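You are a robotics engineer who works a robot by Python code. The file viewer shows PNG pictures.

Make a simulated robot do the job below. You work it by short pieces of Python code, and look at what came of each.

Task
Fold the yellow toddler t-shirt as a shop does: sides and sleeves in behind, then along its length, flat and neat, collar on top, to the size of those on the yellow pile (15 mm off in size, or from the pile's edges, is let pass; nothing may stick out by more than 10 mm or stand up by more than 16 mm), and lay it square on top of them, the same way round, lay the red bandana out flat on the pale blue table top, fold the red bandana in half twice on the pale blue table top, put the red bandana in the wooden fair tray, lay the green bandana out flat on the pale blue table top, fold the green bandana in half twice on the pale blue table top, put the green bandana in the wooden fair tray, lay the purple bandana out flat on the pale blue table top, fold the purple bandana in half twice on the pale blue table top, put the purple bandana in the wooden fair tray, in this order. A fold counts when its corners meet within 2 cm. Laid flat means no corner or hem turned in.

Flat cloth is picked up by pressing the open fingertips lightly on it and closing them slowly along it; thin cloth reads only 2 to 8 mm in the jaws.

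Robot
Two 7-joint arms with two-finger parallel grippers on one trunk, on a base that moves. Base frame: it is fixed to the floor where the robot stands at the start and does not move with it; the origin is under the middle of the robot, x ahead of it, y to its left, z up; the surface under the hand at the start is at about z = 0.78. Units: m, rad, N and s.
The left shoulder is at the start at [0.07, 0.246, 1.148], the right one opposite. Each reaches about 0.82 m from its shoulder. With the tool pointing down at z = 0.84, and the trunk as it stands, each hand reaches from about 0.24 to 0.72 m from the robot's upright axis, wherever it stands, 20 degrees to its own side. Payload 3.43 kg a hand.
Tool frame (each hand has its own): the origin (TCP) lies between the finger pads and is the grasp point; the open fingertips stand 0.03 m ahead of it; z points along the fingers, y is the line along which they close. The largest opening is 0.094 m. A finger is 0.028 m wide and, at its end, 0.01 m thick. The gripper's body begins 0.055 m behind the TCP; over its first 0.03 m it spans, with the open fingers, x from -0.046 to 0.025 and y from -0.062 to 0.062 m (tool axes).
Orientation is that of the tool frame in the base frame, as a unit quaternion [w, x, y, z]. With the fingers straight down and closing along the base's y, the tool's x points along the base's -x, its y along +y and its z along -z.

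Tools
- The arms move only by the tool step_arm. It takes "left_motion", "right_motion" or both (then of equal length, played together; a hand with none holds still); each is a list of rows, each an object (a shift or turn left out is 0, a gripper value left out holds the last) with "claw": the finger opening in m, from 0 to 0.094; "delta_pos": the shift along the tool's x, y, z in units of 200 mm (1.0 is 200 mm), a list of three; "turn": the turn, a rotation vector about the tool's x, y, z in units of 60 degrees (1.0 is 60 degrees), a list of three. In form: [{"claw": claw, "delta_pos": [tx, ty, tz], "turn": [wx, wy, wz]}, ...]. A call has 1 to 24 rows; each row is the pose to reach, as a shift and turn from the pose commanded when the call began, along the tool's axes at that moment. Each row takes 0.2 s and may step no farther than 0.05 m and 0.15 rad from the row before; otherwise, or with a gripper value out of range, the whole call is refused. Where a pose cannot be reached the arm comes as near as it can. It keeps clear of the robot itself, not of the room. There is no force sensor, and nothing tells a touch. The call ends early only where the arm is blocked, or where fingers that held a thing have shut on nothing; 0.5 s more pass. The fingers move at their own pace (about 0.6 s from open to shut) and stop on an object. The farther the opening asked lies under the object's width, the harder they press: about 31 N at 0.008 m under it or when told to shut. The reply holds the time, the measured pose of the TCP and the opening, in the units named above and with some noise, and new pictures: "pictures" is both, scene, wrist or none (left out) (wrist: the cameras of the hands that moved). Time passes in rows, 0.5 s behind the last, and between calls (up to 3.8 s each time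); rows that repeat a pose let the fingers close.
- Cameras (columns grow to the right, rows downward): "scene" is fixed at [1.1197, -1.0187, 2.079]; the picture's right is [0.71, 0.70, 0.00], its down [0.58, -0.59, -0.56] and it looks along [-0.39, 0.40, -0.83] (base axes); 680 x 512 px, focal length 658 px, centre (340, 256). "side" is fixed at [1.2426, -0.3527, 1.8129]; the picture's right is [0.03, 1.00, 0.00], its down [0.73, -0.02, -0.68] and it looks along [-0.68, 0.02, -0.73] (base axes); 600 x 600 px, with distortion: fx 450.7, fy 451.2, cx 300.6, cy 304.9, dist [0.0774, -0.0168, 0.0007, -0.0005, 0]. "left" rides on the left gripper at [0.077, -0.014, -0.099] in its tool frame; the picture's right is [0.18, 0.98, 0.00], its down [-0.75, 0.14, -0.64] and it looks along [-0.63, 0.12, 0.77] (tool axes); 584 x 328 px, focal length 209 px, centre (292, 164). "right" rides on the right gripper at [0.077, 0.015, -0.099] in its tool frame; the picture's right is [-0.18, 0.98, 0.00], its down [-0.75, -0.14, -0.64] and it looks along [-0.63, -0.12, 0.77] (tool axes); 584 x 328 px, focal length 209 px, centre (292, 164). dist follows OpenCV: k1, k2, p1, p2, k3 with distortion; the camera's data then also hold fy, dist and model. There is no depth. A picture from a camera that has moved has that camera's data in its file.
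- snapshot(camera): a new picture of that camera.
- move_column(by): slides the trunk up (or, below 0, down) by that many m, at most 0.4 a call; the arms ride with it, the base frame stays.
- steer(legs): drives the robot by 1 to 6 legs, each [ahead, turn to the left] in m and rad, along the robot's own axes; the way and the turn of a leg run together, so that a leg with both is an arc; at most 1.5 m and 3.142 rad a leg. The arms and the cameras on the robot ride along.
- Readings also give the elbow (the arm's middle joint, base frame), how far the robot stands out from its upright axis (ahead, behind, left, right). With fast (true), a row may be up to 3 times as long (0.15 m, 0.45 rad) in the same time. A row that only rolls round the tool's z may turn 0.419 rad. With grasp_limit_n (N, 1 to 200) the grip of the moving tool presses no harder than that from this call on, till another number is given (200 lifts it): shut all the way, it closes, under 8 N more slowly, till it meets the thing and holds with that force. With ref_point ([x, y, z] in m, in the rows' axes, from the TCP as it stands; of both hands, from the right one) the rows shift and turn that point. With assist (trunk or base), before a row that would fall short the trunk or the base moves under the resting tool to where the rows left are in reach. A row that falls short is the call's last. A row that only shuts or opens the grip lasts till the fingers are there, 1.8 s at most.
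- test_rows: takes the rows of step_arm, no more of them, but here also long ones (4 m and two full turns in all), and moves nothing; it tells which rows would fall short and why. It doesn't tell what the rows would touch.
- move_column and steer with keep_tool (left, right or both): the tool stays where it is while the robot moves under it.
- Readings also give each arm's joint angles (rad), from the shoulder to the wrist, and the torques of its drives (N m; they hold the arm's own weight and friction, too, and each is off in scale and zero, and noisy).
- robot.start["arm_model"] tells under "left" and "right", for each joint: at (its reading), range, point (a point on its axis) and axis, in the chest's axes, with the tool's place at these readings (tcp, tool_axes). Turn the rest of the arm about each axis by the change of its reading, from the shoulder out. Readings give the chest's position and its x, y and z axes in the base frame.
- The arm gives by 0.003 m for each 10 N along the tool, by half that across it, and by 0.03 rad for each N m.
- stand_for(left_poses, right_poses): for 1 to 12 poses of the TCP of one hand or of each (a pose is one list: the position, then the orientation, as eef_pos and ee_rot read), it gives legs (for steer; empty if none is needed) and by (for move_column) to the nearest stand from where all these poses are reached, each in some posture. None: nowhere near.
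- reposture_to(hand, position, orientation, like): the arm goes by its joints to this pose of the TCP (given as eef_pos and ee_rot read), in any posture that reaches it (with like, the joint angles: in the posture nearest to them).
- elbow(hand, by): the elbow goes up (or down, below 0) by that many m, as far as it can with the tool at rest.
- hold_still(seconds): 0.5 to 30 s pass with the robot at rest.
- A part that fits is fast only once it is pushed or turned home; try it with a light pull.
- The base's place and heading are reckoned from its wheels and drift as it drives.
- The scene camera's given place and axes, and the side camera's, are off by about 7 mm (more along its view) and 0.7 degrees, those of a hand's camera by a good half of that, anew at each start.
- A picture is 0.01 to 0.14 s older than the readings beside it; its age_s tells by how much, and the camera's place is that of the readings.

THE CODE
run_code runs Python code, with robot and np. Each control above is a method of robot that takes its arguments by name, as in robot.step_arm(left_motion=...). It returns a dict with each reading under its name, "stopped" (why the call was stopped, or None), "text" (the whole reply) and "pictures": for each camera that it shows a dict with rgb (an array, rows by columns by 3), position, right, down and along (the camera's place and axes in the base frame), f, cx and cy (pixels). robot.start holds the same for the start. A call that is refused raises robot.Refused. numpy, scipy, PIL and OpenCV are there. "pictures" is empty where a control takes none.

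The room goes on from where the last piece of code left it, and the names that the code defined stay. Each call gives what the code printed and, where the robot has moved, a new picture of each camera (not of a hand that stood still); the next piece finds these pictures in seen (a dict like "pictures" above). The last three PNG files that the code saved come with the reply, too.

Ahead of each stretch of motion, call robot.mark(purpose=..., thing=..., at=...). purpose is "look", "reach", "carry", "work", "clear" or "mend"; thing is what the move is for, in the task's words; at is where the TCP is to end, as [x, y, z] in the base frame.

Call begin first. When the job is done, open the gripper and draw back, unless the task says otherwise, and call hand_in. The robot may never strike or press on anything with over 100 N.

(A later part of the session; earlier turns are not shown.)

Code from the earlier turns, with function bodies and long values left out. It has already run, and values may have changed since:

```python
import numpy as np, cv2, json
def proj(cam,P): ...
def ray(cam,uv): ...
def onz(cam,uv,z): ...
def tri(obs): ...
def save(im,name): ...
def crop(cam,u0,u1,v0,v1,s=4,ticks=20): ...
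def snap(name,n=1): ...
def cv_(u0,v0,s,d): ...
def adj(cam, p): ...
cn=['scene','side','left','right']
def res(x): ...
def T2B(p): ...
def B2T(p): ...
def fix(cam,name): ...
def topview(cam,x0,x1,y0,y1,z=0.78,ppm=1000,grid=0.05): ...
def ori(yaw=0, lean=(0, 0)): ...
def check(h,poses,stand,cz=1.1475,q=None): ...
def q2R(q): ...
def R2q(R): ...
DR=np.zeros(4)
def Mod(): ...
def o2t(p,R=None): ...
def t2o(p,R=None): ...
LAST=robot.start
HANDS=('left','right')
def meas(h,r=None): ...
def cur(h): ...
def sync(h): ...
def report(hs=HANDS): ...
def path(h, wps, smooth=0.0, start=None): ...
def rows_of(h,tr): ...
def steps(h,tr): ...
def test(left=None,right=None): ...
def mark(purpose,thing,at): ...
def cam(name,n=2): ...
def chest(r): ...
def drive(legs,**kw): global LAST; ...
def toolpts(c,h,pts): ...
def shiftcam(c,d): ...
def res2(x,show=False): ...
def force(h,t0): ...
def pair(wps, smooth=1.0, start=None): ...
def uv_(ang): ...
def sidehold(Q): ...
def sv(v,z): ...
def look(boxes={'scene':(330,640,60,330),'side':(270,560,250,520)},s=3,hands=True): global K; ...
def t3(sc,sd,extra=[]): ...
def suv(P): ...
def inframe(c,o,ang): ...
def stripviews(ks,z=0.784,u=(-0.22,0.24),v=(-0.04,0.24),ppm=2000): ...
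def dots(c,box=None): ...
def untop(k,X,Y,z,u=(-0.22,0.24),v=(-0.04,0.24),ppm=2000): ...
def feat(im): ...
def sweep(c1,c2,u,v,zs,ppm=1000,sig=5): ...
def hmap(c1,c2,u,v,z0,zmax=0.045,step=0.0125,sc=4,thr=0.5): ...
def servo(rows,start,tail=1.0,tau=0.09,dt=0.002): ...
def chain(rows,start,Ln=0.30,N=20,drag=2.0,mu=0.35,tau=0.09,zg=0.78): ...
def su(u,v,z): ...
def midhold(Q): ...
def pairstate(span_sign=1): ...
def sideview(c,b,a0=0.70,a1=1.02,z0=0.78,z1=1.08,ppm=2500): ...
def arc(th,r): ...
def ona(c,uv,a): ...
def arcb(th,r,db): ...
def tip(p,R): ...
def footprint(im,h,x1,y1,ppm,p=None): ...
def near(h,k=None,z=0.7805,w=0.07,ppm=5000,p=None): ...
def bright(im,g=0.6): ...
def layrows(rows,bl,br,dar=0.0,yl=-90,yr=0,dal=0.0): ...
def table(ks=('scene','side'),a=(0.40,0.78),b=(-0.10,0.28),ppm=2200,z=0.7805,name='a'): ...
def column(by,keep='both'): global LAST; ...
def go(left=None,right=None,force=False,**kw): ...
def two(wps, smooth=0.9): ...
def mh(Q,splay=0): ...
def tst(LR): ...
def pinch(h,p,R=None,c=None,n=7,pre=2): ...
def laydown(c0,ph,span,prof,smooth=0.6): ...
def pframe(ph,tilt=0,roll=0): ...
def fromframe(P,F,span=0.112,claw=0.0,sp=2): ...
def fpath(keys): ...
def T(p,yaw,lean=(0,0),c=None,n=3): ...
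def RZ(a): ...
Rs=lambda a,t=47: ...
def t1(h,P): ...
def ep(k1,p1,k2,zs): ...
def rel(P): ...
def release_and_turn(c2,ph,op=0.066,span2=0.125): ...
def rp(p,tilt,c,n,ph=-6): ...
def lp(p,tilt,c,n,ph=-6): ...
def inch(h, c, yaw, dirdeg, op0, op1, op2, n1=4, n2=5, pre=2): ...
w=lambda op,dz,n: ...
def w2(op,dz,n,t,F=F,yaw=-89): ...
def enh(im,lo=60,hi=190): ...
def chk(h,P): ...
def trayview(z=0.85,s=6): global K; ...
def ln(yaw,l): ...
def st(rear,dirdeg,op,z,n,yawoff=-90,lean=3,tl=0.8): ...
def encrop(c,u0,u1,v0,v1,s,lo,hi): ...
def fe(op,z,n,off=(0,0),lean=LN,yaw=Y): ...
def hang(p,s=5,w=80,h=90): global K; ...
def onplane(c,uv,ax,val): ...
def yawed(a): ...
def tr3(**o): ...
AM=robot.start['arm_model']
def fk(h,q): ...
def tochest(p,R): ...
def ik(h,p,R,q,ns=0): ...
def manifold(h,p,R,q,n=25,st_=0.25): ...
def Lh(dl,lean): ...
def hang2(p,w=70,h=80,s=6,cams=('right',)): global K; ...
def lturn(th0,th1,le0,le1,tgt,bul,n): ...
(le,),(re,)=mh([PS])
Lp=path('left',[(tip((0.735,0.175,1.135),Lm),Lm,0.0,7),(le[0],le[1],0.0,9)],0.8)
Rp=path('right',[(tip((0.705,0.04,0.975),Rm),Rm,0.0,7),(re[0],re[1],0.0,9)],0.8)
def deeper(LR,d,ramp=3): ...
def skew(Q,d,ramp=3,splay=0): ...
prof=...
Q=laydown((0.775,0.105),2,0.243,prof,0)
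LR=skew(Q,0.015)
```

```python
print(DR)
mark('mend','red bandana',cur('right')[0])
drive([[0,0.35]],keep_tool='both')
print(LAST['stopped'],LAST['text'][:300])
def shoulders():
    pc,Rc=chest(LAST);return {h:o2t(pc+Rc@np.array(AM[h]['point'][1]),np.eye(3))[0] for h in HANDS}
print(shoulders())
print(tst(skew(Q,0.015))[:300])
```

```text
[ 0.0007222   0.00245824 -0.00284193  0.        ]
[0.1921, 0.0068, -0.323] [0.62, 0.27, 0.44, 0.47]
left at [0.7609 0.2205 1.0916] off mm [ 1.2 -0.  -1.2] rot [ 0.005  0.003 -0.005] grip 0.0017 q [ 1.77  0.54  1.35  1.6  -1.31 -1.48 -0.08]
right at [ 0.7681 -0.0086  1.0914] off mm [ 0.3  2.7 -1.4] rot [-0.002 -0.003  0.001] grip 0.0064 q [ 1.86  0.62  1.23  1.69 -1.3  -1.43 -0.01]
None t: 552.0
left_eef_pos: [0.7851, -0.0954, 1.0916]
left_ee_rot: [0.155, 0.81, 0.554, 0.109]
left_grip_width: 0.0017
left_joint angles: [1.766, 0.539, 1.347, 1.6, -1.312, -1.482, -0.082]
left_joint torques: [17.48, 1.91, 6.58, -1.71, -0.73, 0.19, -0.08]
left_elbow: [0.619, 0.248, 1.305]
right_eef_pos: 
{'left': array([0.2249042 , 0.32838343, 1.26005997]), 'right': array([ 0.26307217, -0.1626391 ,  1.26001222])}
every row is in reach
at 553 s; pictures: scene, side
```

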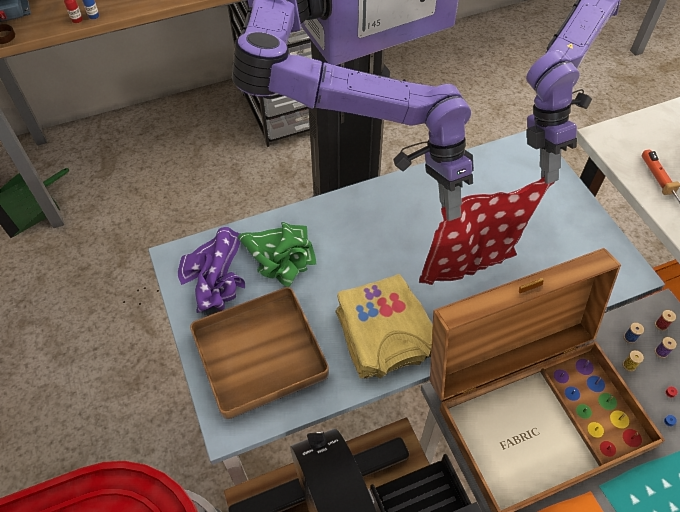

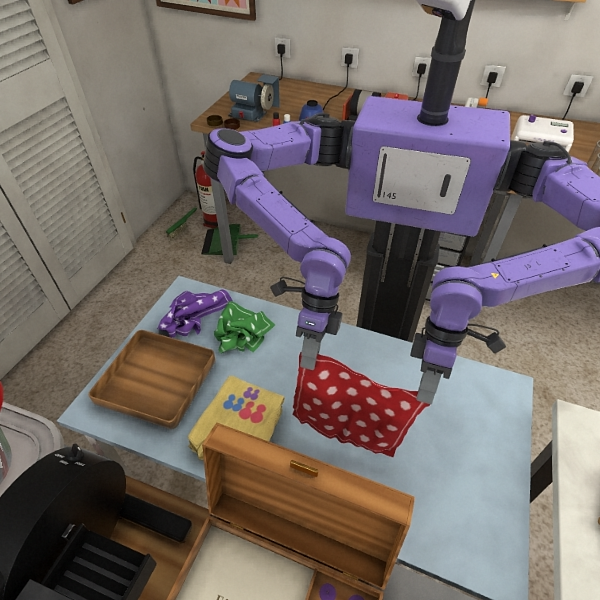

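```python
LR=skew(Q,0.015);print(chk('left',LR[0]),chk('right',LR[1]))
mark('mend','red bandana',LR[1][-1][0])
go(*LR);PS=Q[-1].copy()
K={k:cam(k,3) for k in cn}
table(a=(0.42,0.80),b=(-0.08,0.30))
```

```text
[0.048 0.07 ] [0.045 0.07 ]
left at [0.4518 0.2175 0.8152] off mm [ 0.8  2.2 -0.3] rot [ 0.004  0.003 -0.005] grip 0.0017 q [ 1.1   0.51  0.71  2.17 -2.7  -1.94  1.32]
right at [ 0.476  -0.0253  0.8137] off mm [ 1.5  1.8 -1.8] rot [-0.005 -0.001 -0.001] grip 0.0064 q [ 1.1   0.49  0.72  2.15 -2.61 -2.    1.42]
at 557 s; pictures: scene, right, left, side, a.png
```

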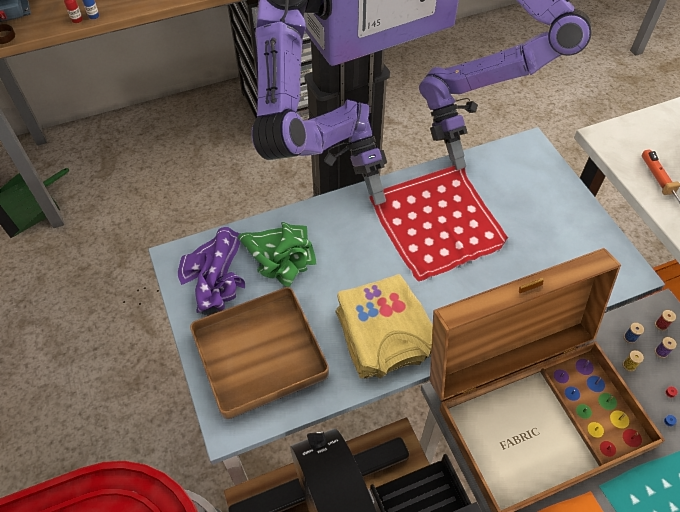

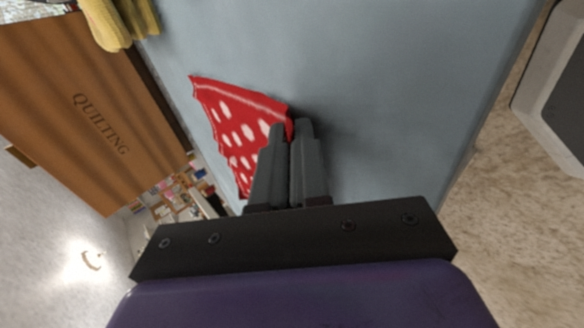

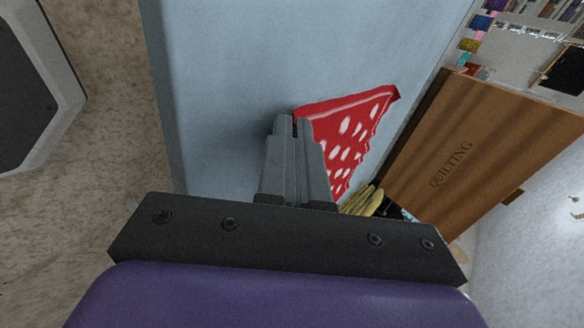

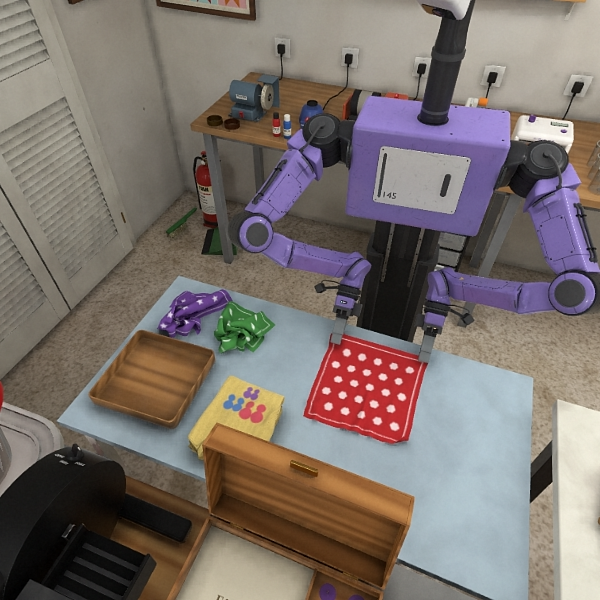

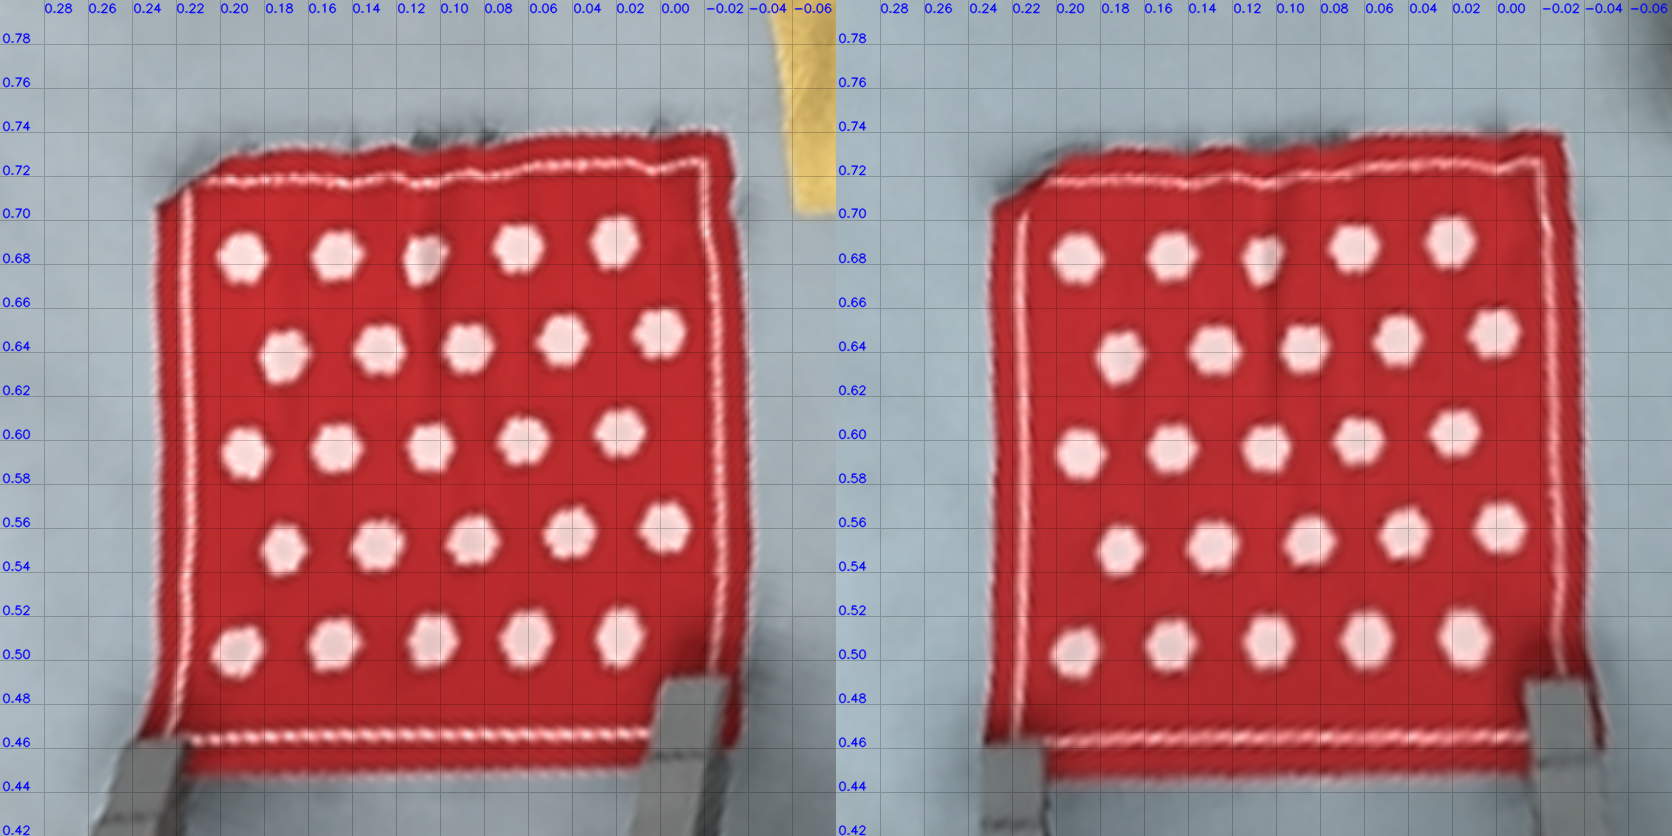

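```python
def rel_rows(h,back=0.034,op=0.02):
    p,R,c=cur(h);z=R[:,2];u=np.array([z[0],z[1],0]);u/=np.linalg.norm(u)
    return path(h,[(p+[0,0,0.002],R,op,3),(p-back*u+[0,0,0.008],R,op,3)],0)
L1=rel_rows('left',0.026);R1=rel_rows('right',0.044)
L2=path('left',[T((0.47,0.22,0.845),-86,(30,0),0.018,3),T((0.62,0.205,0.85),-66,(8,0),0.008,5),T((0.69,0.194,0.815),-54,(0,0),0.0,4)],0.7,start=L1[-1])
R2=path('right',[T((0.47,-0.025,0.845),91,(30,0),0.026,3),T((0.56,-0.027,0.845),92,(8,0),0.036,5),T((0.602,-0.026,0.815),92,(0,0),0.036,4)],0.7,start=R1[-1])
print(chk('left',L1+L2),chk('right',R1+R2))
mark('mend','red bandana',L2[-1][0]);go(L1+L2,R1+R2)
K={k:cam(k,3) for k in cn}
table(a=(0.42,0.80),b=(-0.08,0.30))
save(np.hstack([bright(crop(K['left'],170,410,30,190,4,10)),bright(crop(K['right'],190,400,30,190,4,10))]),'b')
```

```text
[0.032 0.103] [0.02  0.099]
left at [0.6904 0.195  0.8439] off mm [ 0.4  1.  -1.1] rot [ 0.006  0.007 -0.001] grip 0.0 q [ 1.5   0.25  0.97  1.28 -1.14 -1.13  0.3 ]
right at [ 0.6029 -0.0242  0.843 ] off mm [ 0.9  1.8 -2. ] rot [-0.002 -0.003  0.004] grip 0.0365 q [ 1.55  0.58  0.92  1.82 -1.49 -1.1   0.09]
at 562 s; pictures: scene, right, left, side, a.png, b.png
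```

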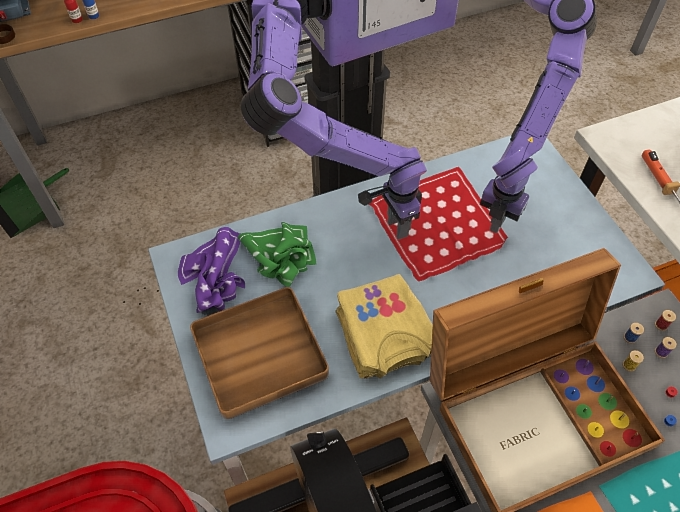

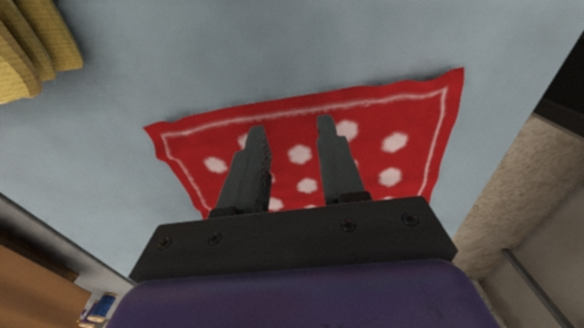

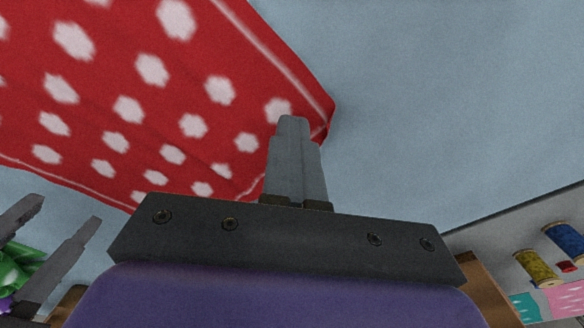

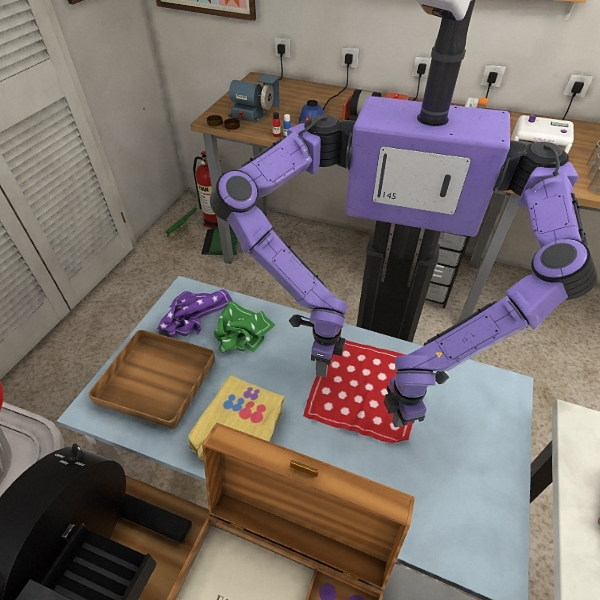

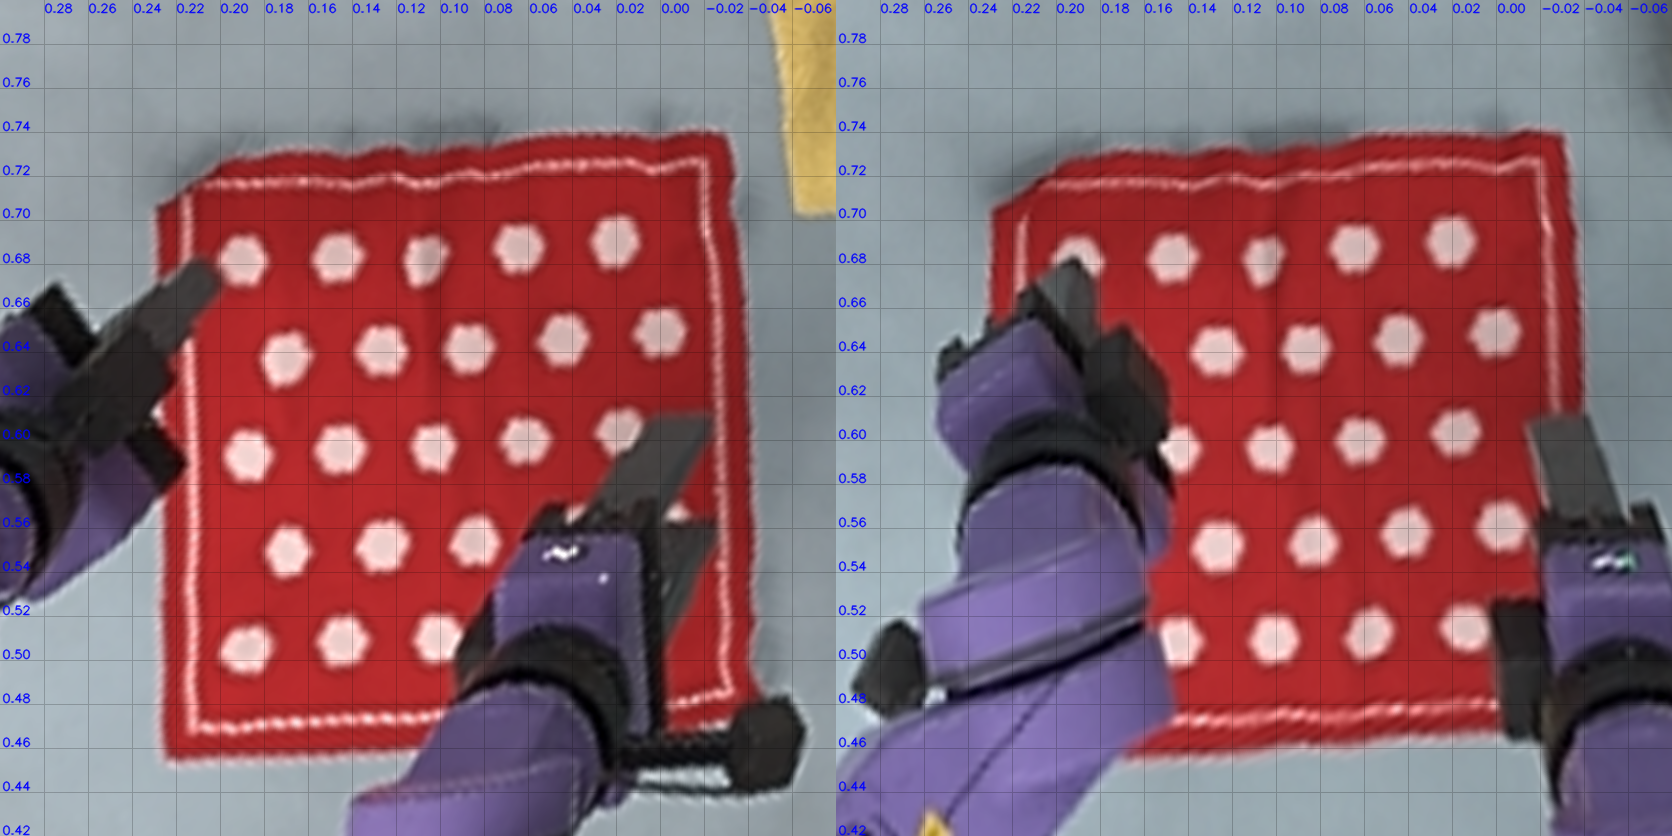

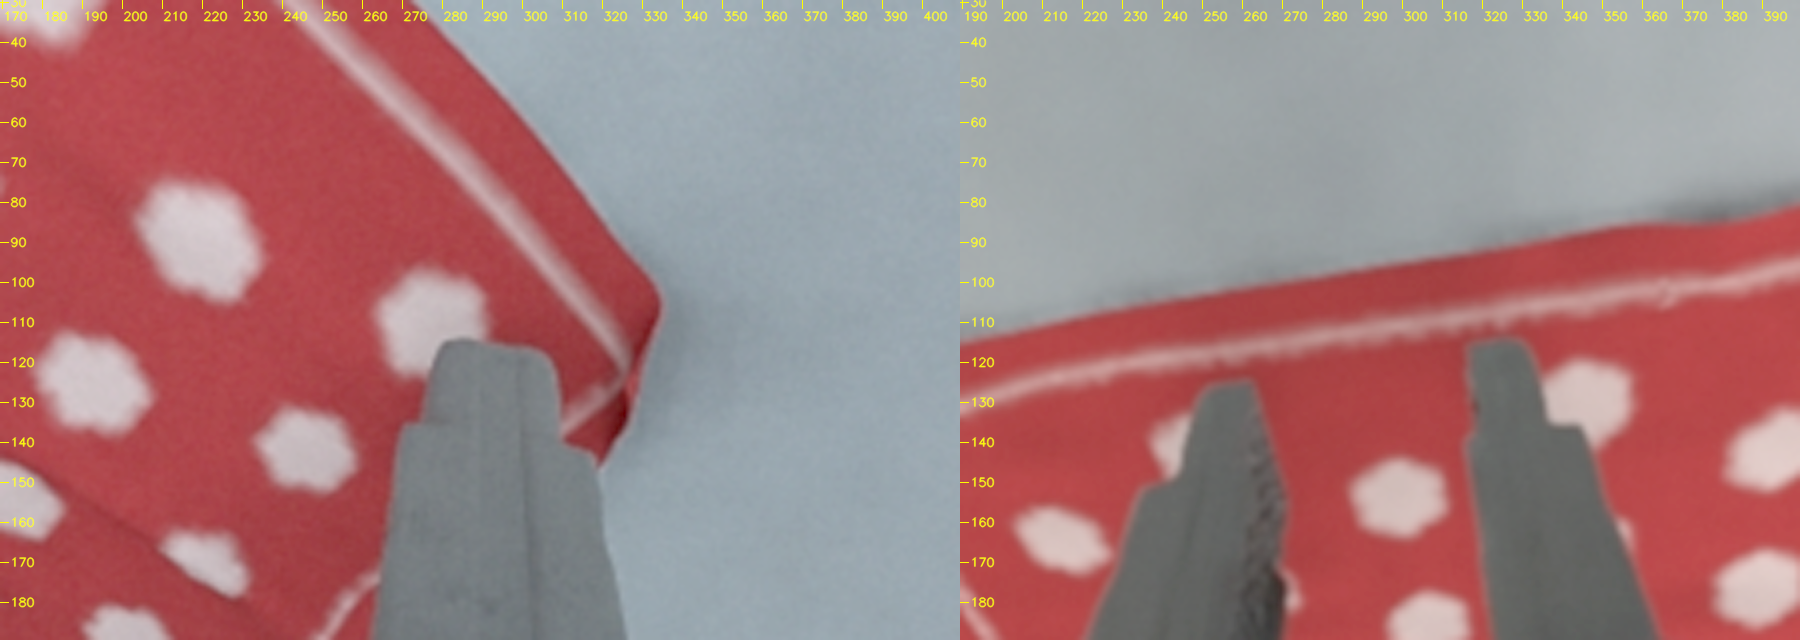

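```python
rear=(0.695,0.199)
A=path('left',[st(rear,36,0.0,0.792,2,lean=0,tl=0),st(rear,36,0.0,0.7785,2,lean=0,tl=0)],0)
B=path('left',[st(rear,36,0.032,0.7785,6,lean=0,tl=0),st(rear,36,0.032,0.7785,1,lean=0,tl=0)],0,start=A[-1]);B=[(p,R,cc) for (p,R,_),cc in zip(B,[0.0]+[q[2] for q in B[:-1]])]
C=path('left',[st(rear,36,0.032,0.805,2,lean=0,tl=0),T((0.645,0.213,0.822),-72,(0,0),0.036,3),T((0.593,0.2155,0.812),-87.5,(0,0),0.036,3)],0.5,start=B[-1])
mark('mend','red bandana',B[-1][0]);go(A+B+C)
K={k:cam(k,3) for k in cn}
table(a=(0.42,0.80),b=(-0.08,0.30))
save(np.hstack([topview(K['left'],0.43,0.77,0.14,0.28,0.7805,3000,0.02),topview(K['right'],0.43,0.77,-0.08,0.06,0.7805,3000,0.02)]),'b')
```

```text
left at [0.5936 0.2169 0.8412] off mm [ 0.6  1.4 -0.8] rot [ 0.007  0.003 -0.002] grip 0.0354 q [ 1.57  0.46  0.9   1.75 -1.42 -1.08  0.02]
at 567 s; pictures: scene, left, side, a.png, b.png
```

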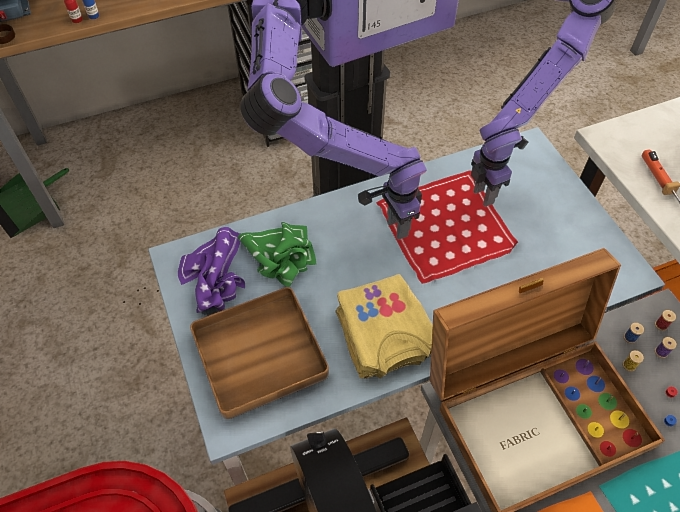

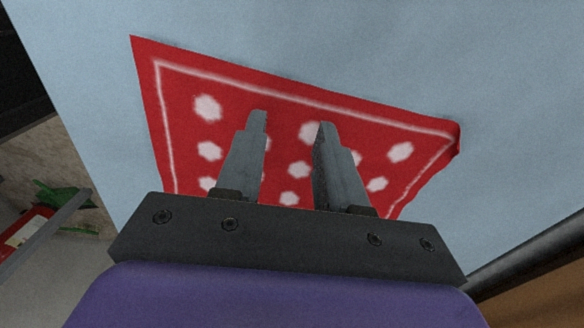

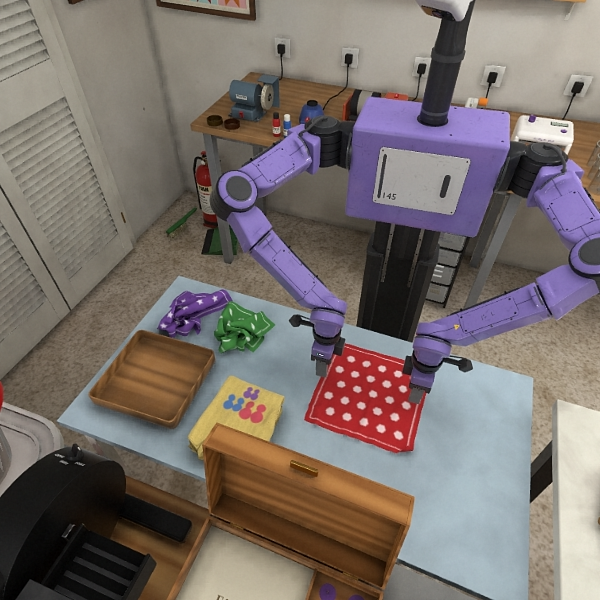

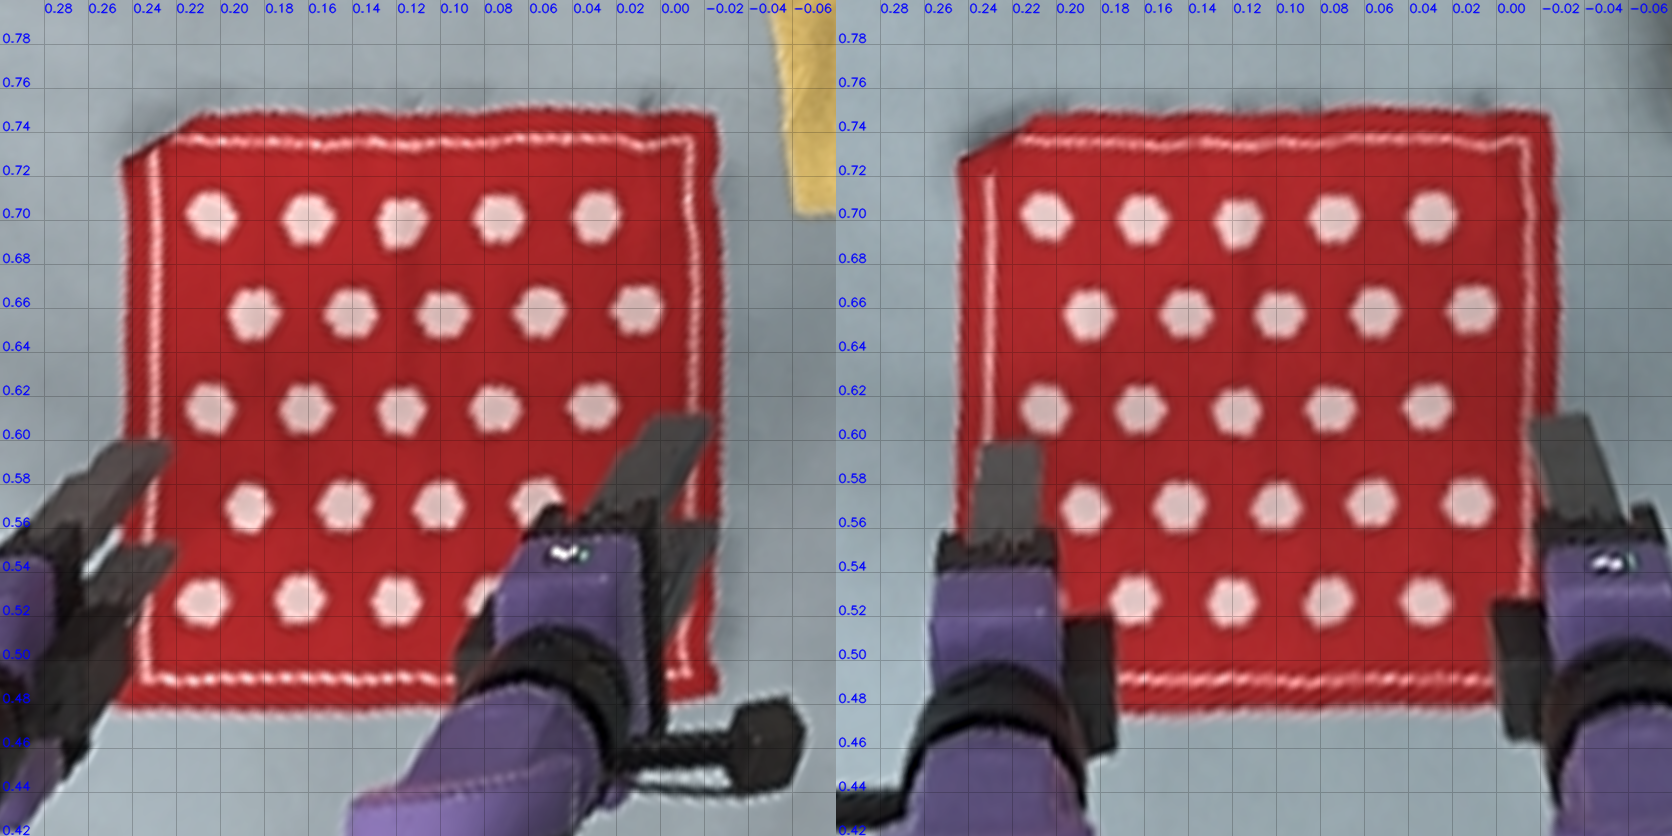

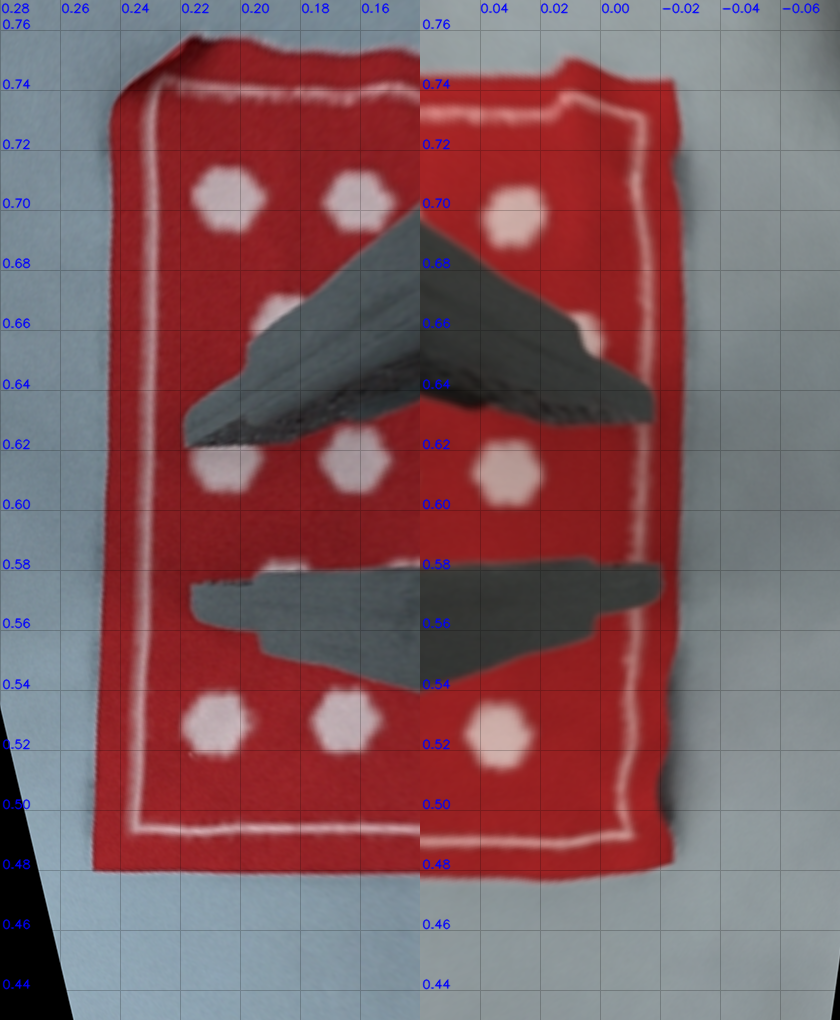

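```python
def overlay(k,hs=HANDS,s=10,w=22):
    out=[]
    for h in hs:
        p,R=meas(h);c=LAST[h+'_grip_width'];u0,v0=proj(K[k],p+0.025*R[:,2]).astype(int)
        im=crop(K[k],u0-w,u0+w,v0-w,v0+w,s,0)
        for sg in(-1,1):
            q=p+np.array([[.013,sg*c/2,.03],[-.013,sg*c/2,.03],[-.013,sg*(c/2+.01),.03],[.013,sg*(c/2+.01),.03]])@R.T
            cv2.polylines(im,[((proj(K[k],q)-[u0-w,v0-w])*s).astype(np.int32)],True,(255,255,0),1,cv2.LINE_AA)
        out.append(im)
    return np.hstack(out)
save(np.hstack([overlay('side'),overlay('scene')]),'c')
Rp=path('right',[T((0.6135,-0.0145,0.79),90,(0,0),0.036,3),T((0.6135,-0.0145,0.7774),90,(0,0),0.036,2)],0)
A=path('left',[T((0.66,0.212,0.812),-70,(0,0),0.015,3),T((0.708,0.209,0.797),-56,(0,0),0.0,3),T((0.712,0.212,0.7845),-54,(0,0),0.0,2)],0.4)
B=path('left',[T((0.742,0.233,0.7838),-54,(0,0),0.0,4),T((0.742,0.233,0.7785),-54,(0,0),0.0,2),(None,None,None,1)],0,start=A[-1])
C=path('left',[T((0.742,0.233,0.805),-54,(0,0),0.0,2),T((0.68,0.233,0.822),-72,(0,0),0.02,3),T((0.615,0.233,0.812),-90,(0,0),0.036,3)],0.5,start=B[-1])
mark('mend','red bandana',B[-1][0]);go(A+B+C,Rp)
K={k:cam(k,3) for k in cn}
table(a=(0.42,0.80),b=(-0.08,0.30))
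save(np.hstack([topview(K['left'],0.43,0.77,0.14,0.28,0.7805,3000,0.02),topview(K['right'],0.43,0.77,-0.08,0.06,0.7805,3000,0.02)]),'b')
```

```text
left at [0.6158 0.2351 0.8406] off mm [ 0.8  2.1 -1.4] rot [-0.002  0.001 -0.001] grip 0.036 q [ 1.53  0.5   0.95  1.67 -1.39 -1.09 -0.13]
right at [ 0.615  -0.0123  0.8098] off mm [1.5 2.2 2.4] rot [-0.006  0.002  0.004] grip 0.0357 q [ 1.46  0.49  0.94  1.67 -1.49 -1.06  0.07]
at 573 s; pictures: scene, right, left, side, c.png, a.png, b.png
```

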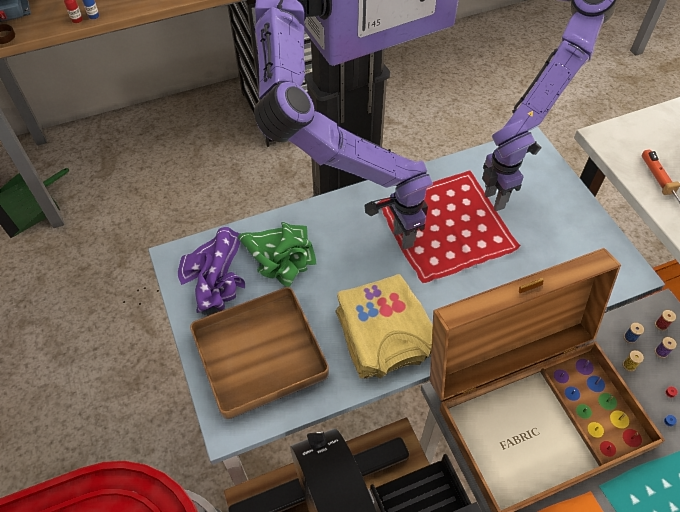

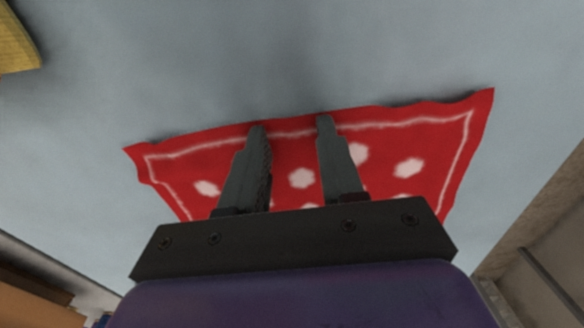

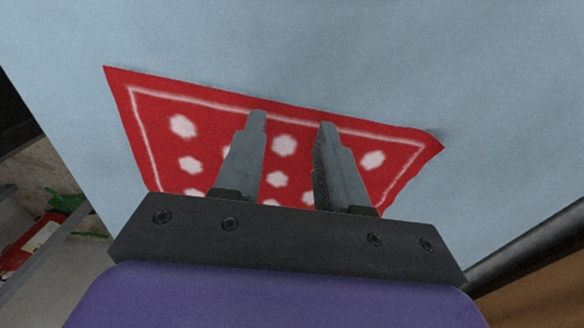

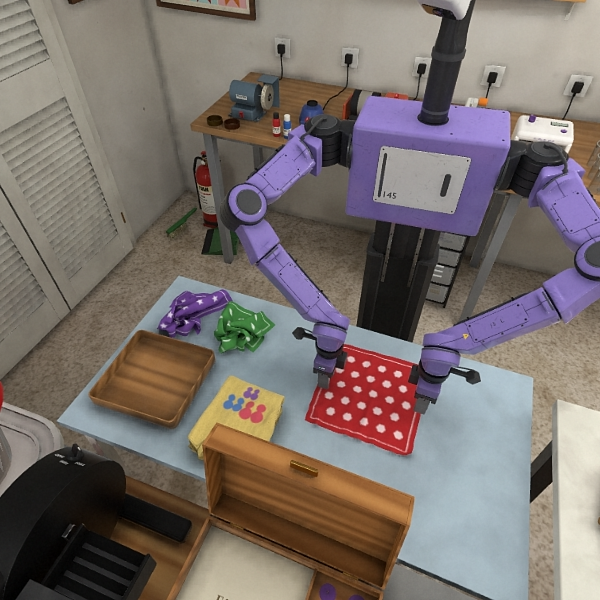

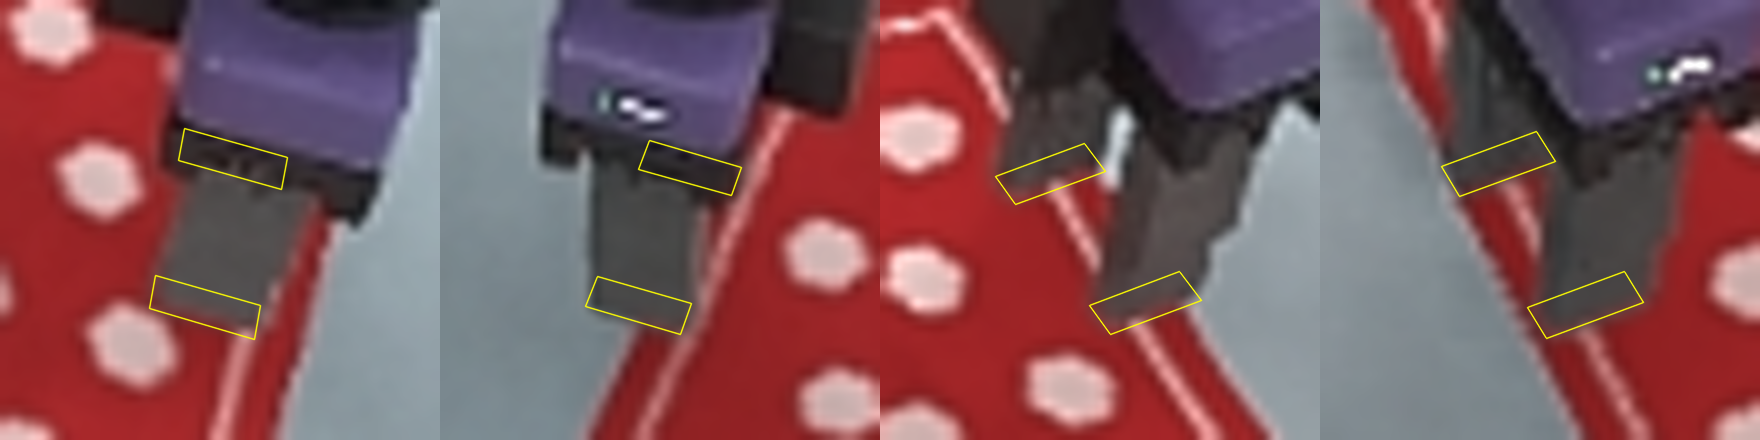

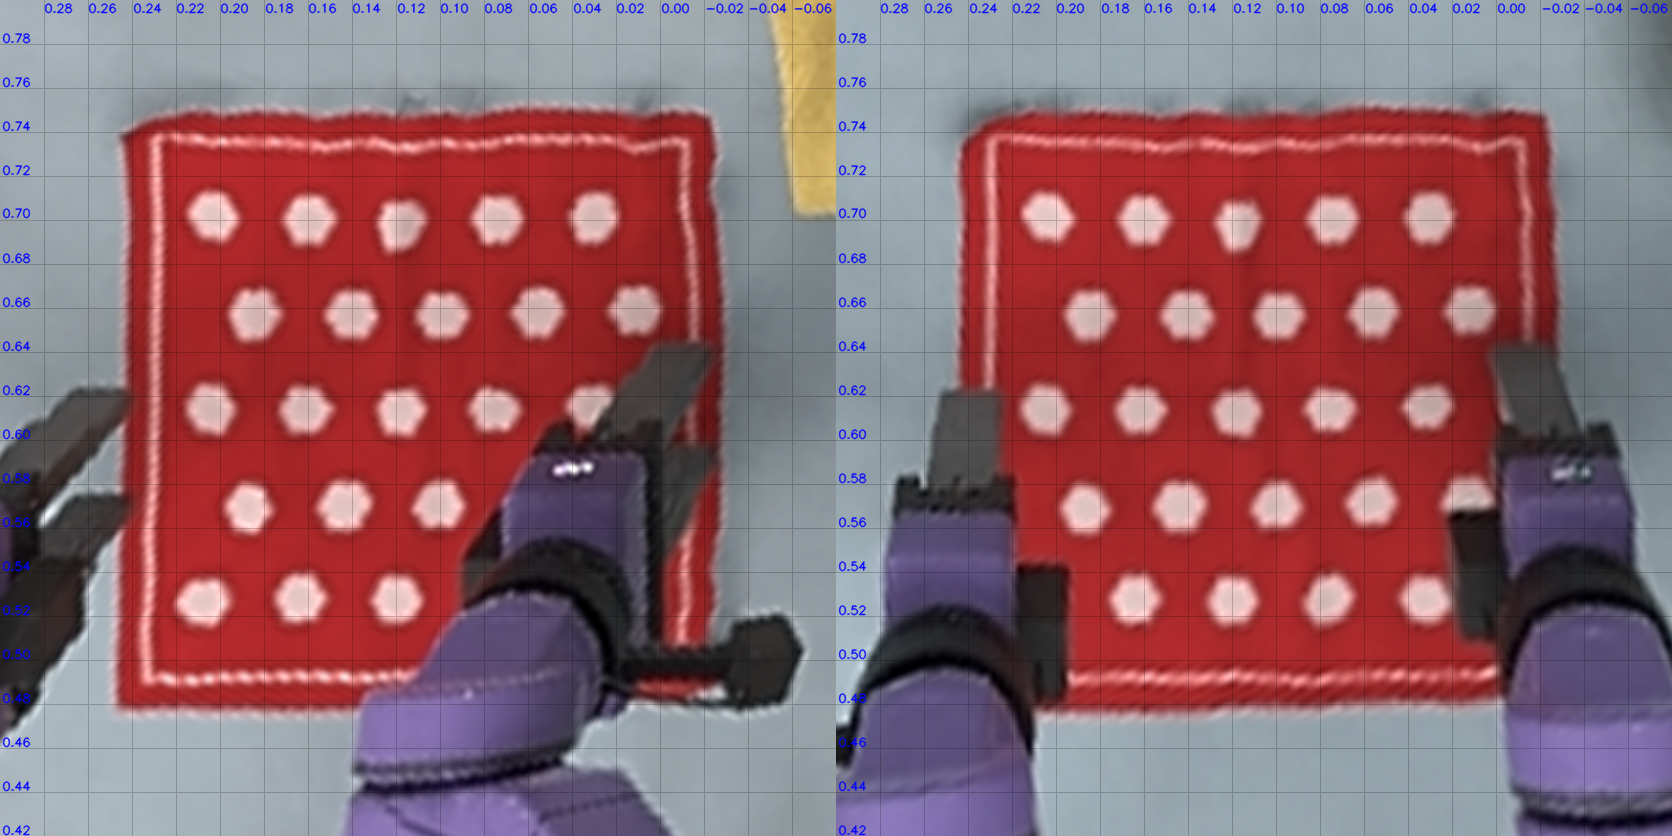

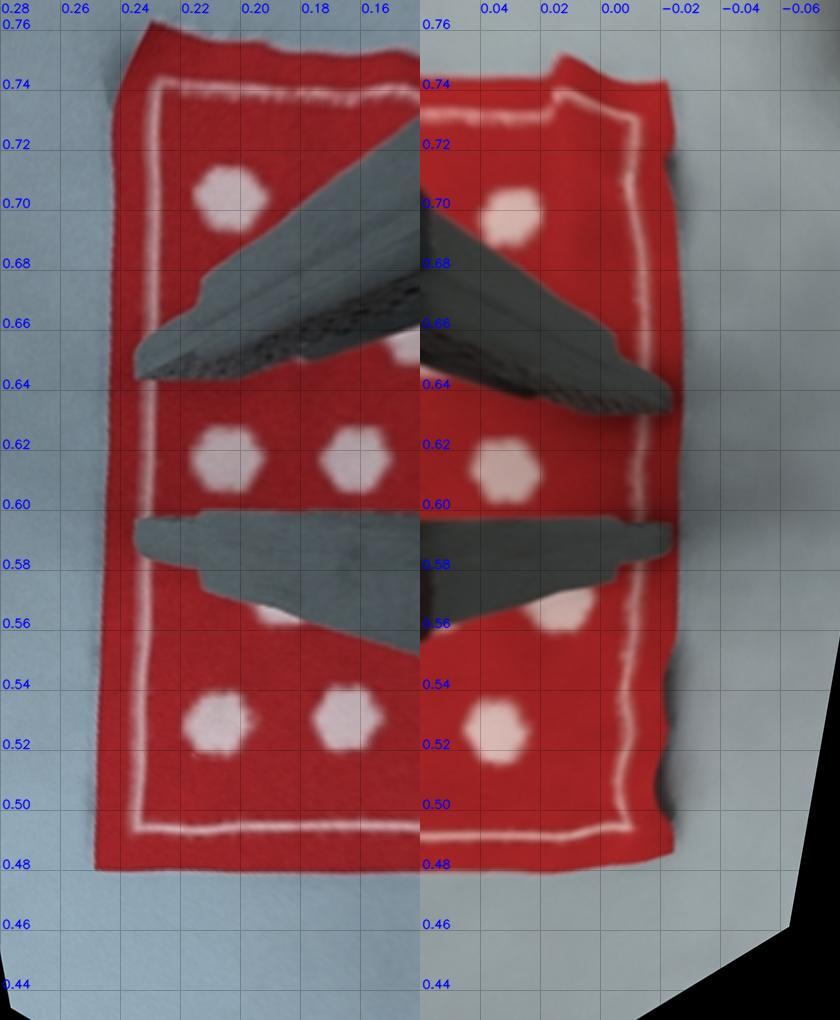

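```python
mark('work','red bandana',(0.6148,0.2305,0.8074))
Lp=pinch('left',(0.6148,0.2305,0.8074),ori(-90));Rp=path('right',[(None,None,0.036,5),(None,None,0.0,7)])
go(Lp,Rp)
PS=np.array([0.6142,0.108,0.7774,0,0.245,0,0.0])
Q=pair([((0.616,0.108,0.82),0,0.245,0,0,3),((0.63,0.112,0.895),3,0.245,8,0,4),((0.69,0.135,0.925),12,0.245,32,0,4),((0.755,0.165,0.915),22,0.245,55,0,4)],0.8)
LR=mh(Q);print(chk('left',LR[0]),chk('right',LR[1]),tst(LR)[:300])
Q2=pair([((0.755,0.165,0.915),22,0.245,55,0,1)],0,start=Q[-1]);PSs=PS.copy();PS=Q[-1].copy()
Q3=laydown((0.755,0.165),22,0.245,[(0.036,0.897,55,0,1),(0.074,0.876,54,0,1),(0.12,0.84,51,0,2),(0.165,0.795,47,0,3)],0);PS=PSs
print(tst(mh(np.vstack([Q,Q3])))[:300])
K={k:cam(k,2) for k in cn}
save(np.hstack([bright(crop(K['left'],190,400,30,190,4,10)),bright(crop(K['right'],190,400,30,190,4,10))]),'b')
```

```text
left at [0.6157 0.2318 0.8111] off mm [0.9 1.3 3.7] rot [ 0.002 -0.004 -0.003] grip 0.0041 q [ 1.46  0.46  0.94  1.59 -1.43 -1.05 -0.15]
right at [ 0.6136 -0.0123  0.8099] off mm [0.1 2.2 2.5] rot [-0.001 -0.002  0.002] grip 0.0035 q [ 1.46  0.5   0.93  1.68 -1.5  -1.06  0.08]
[0.019 0.112] [0.022 0.112] every row is in reach
right hand would fall short: row 17, 18, 19, 20, 21 (row 17: joint 5 at its end (1 is at the shoulder); short by 0.023 m and 0.0 rad; another posture of the arm reaches the last pose; with assist the robot looks for a place from which the rows are in reach)
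at 580 s; pictures: scene, right, left, side, b.png
```

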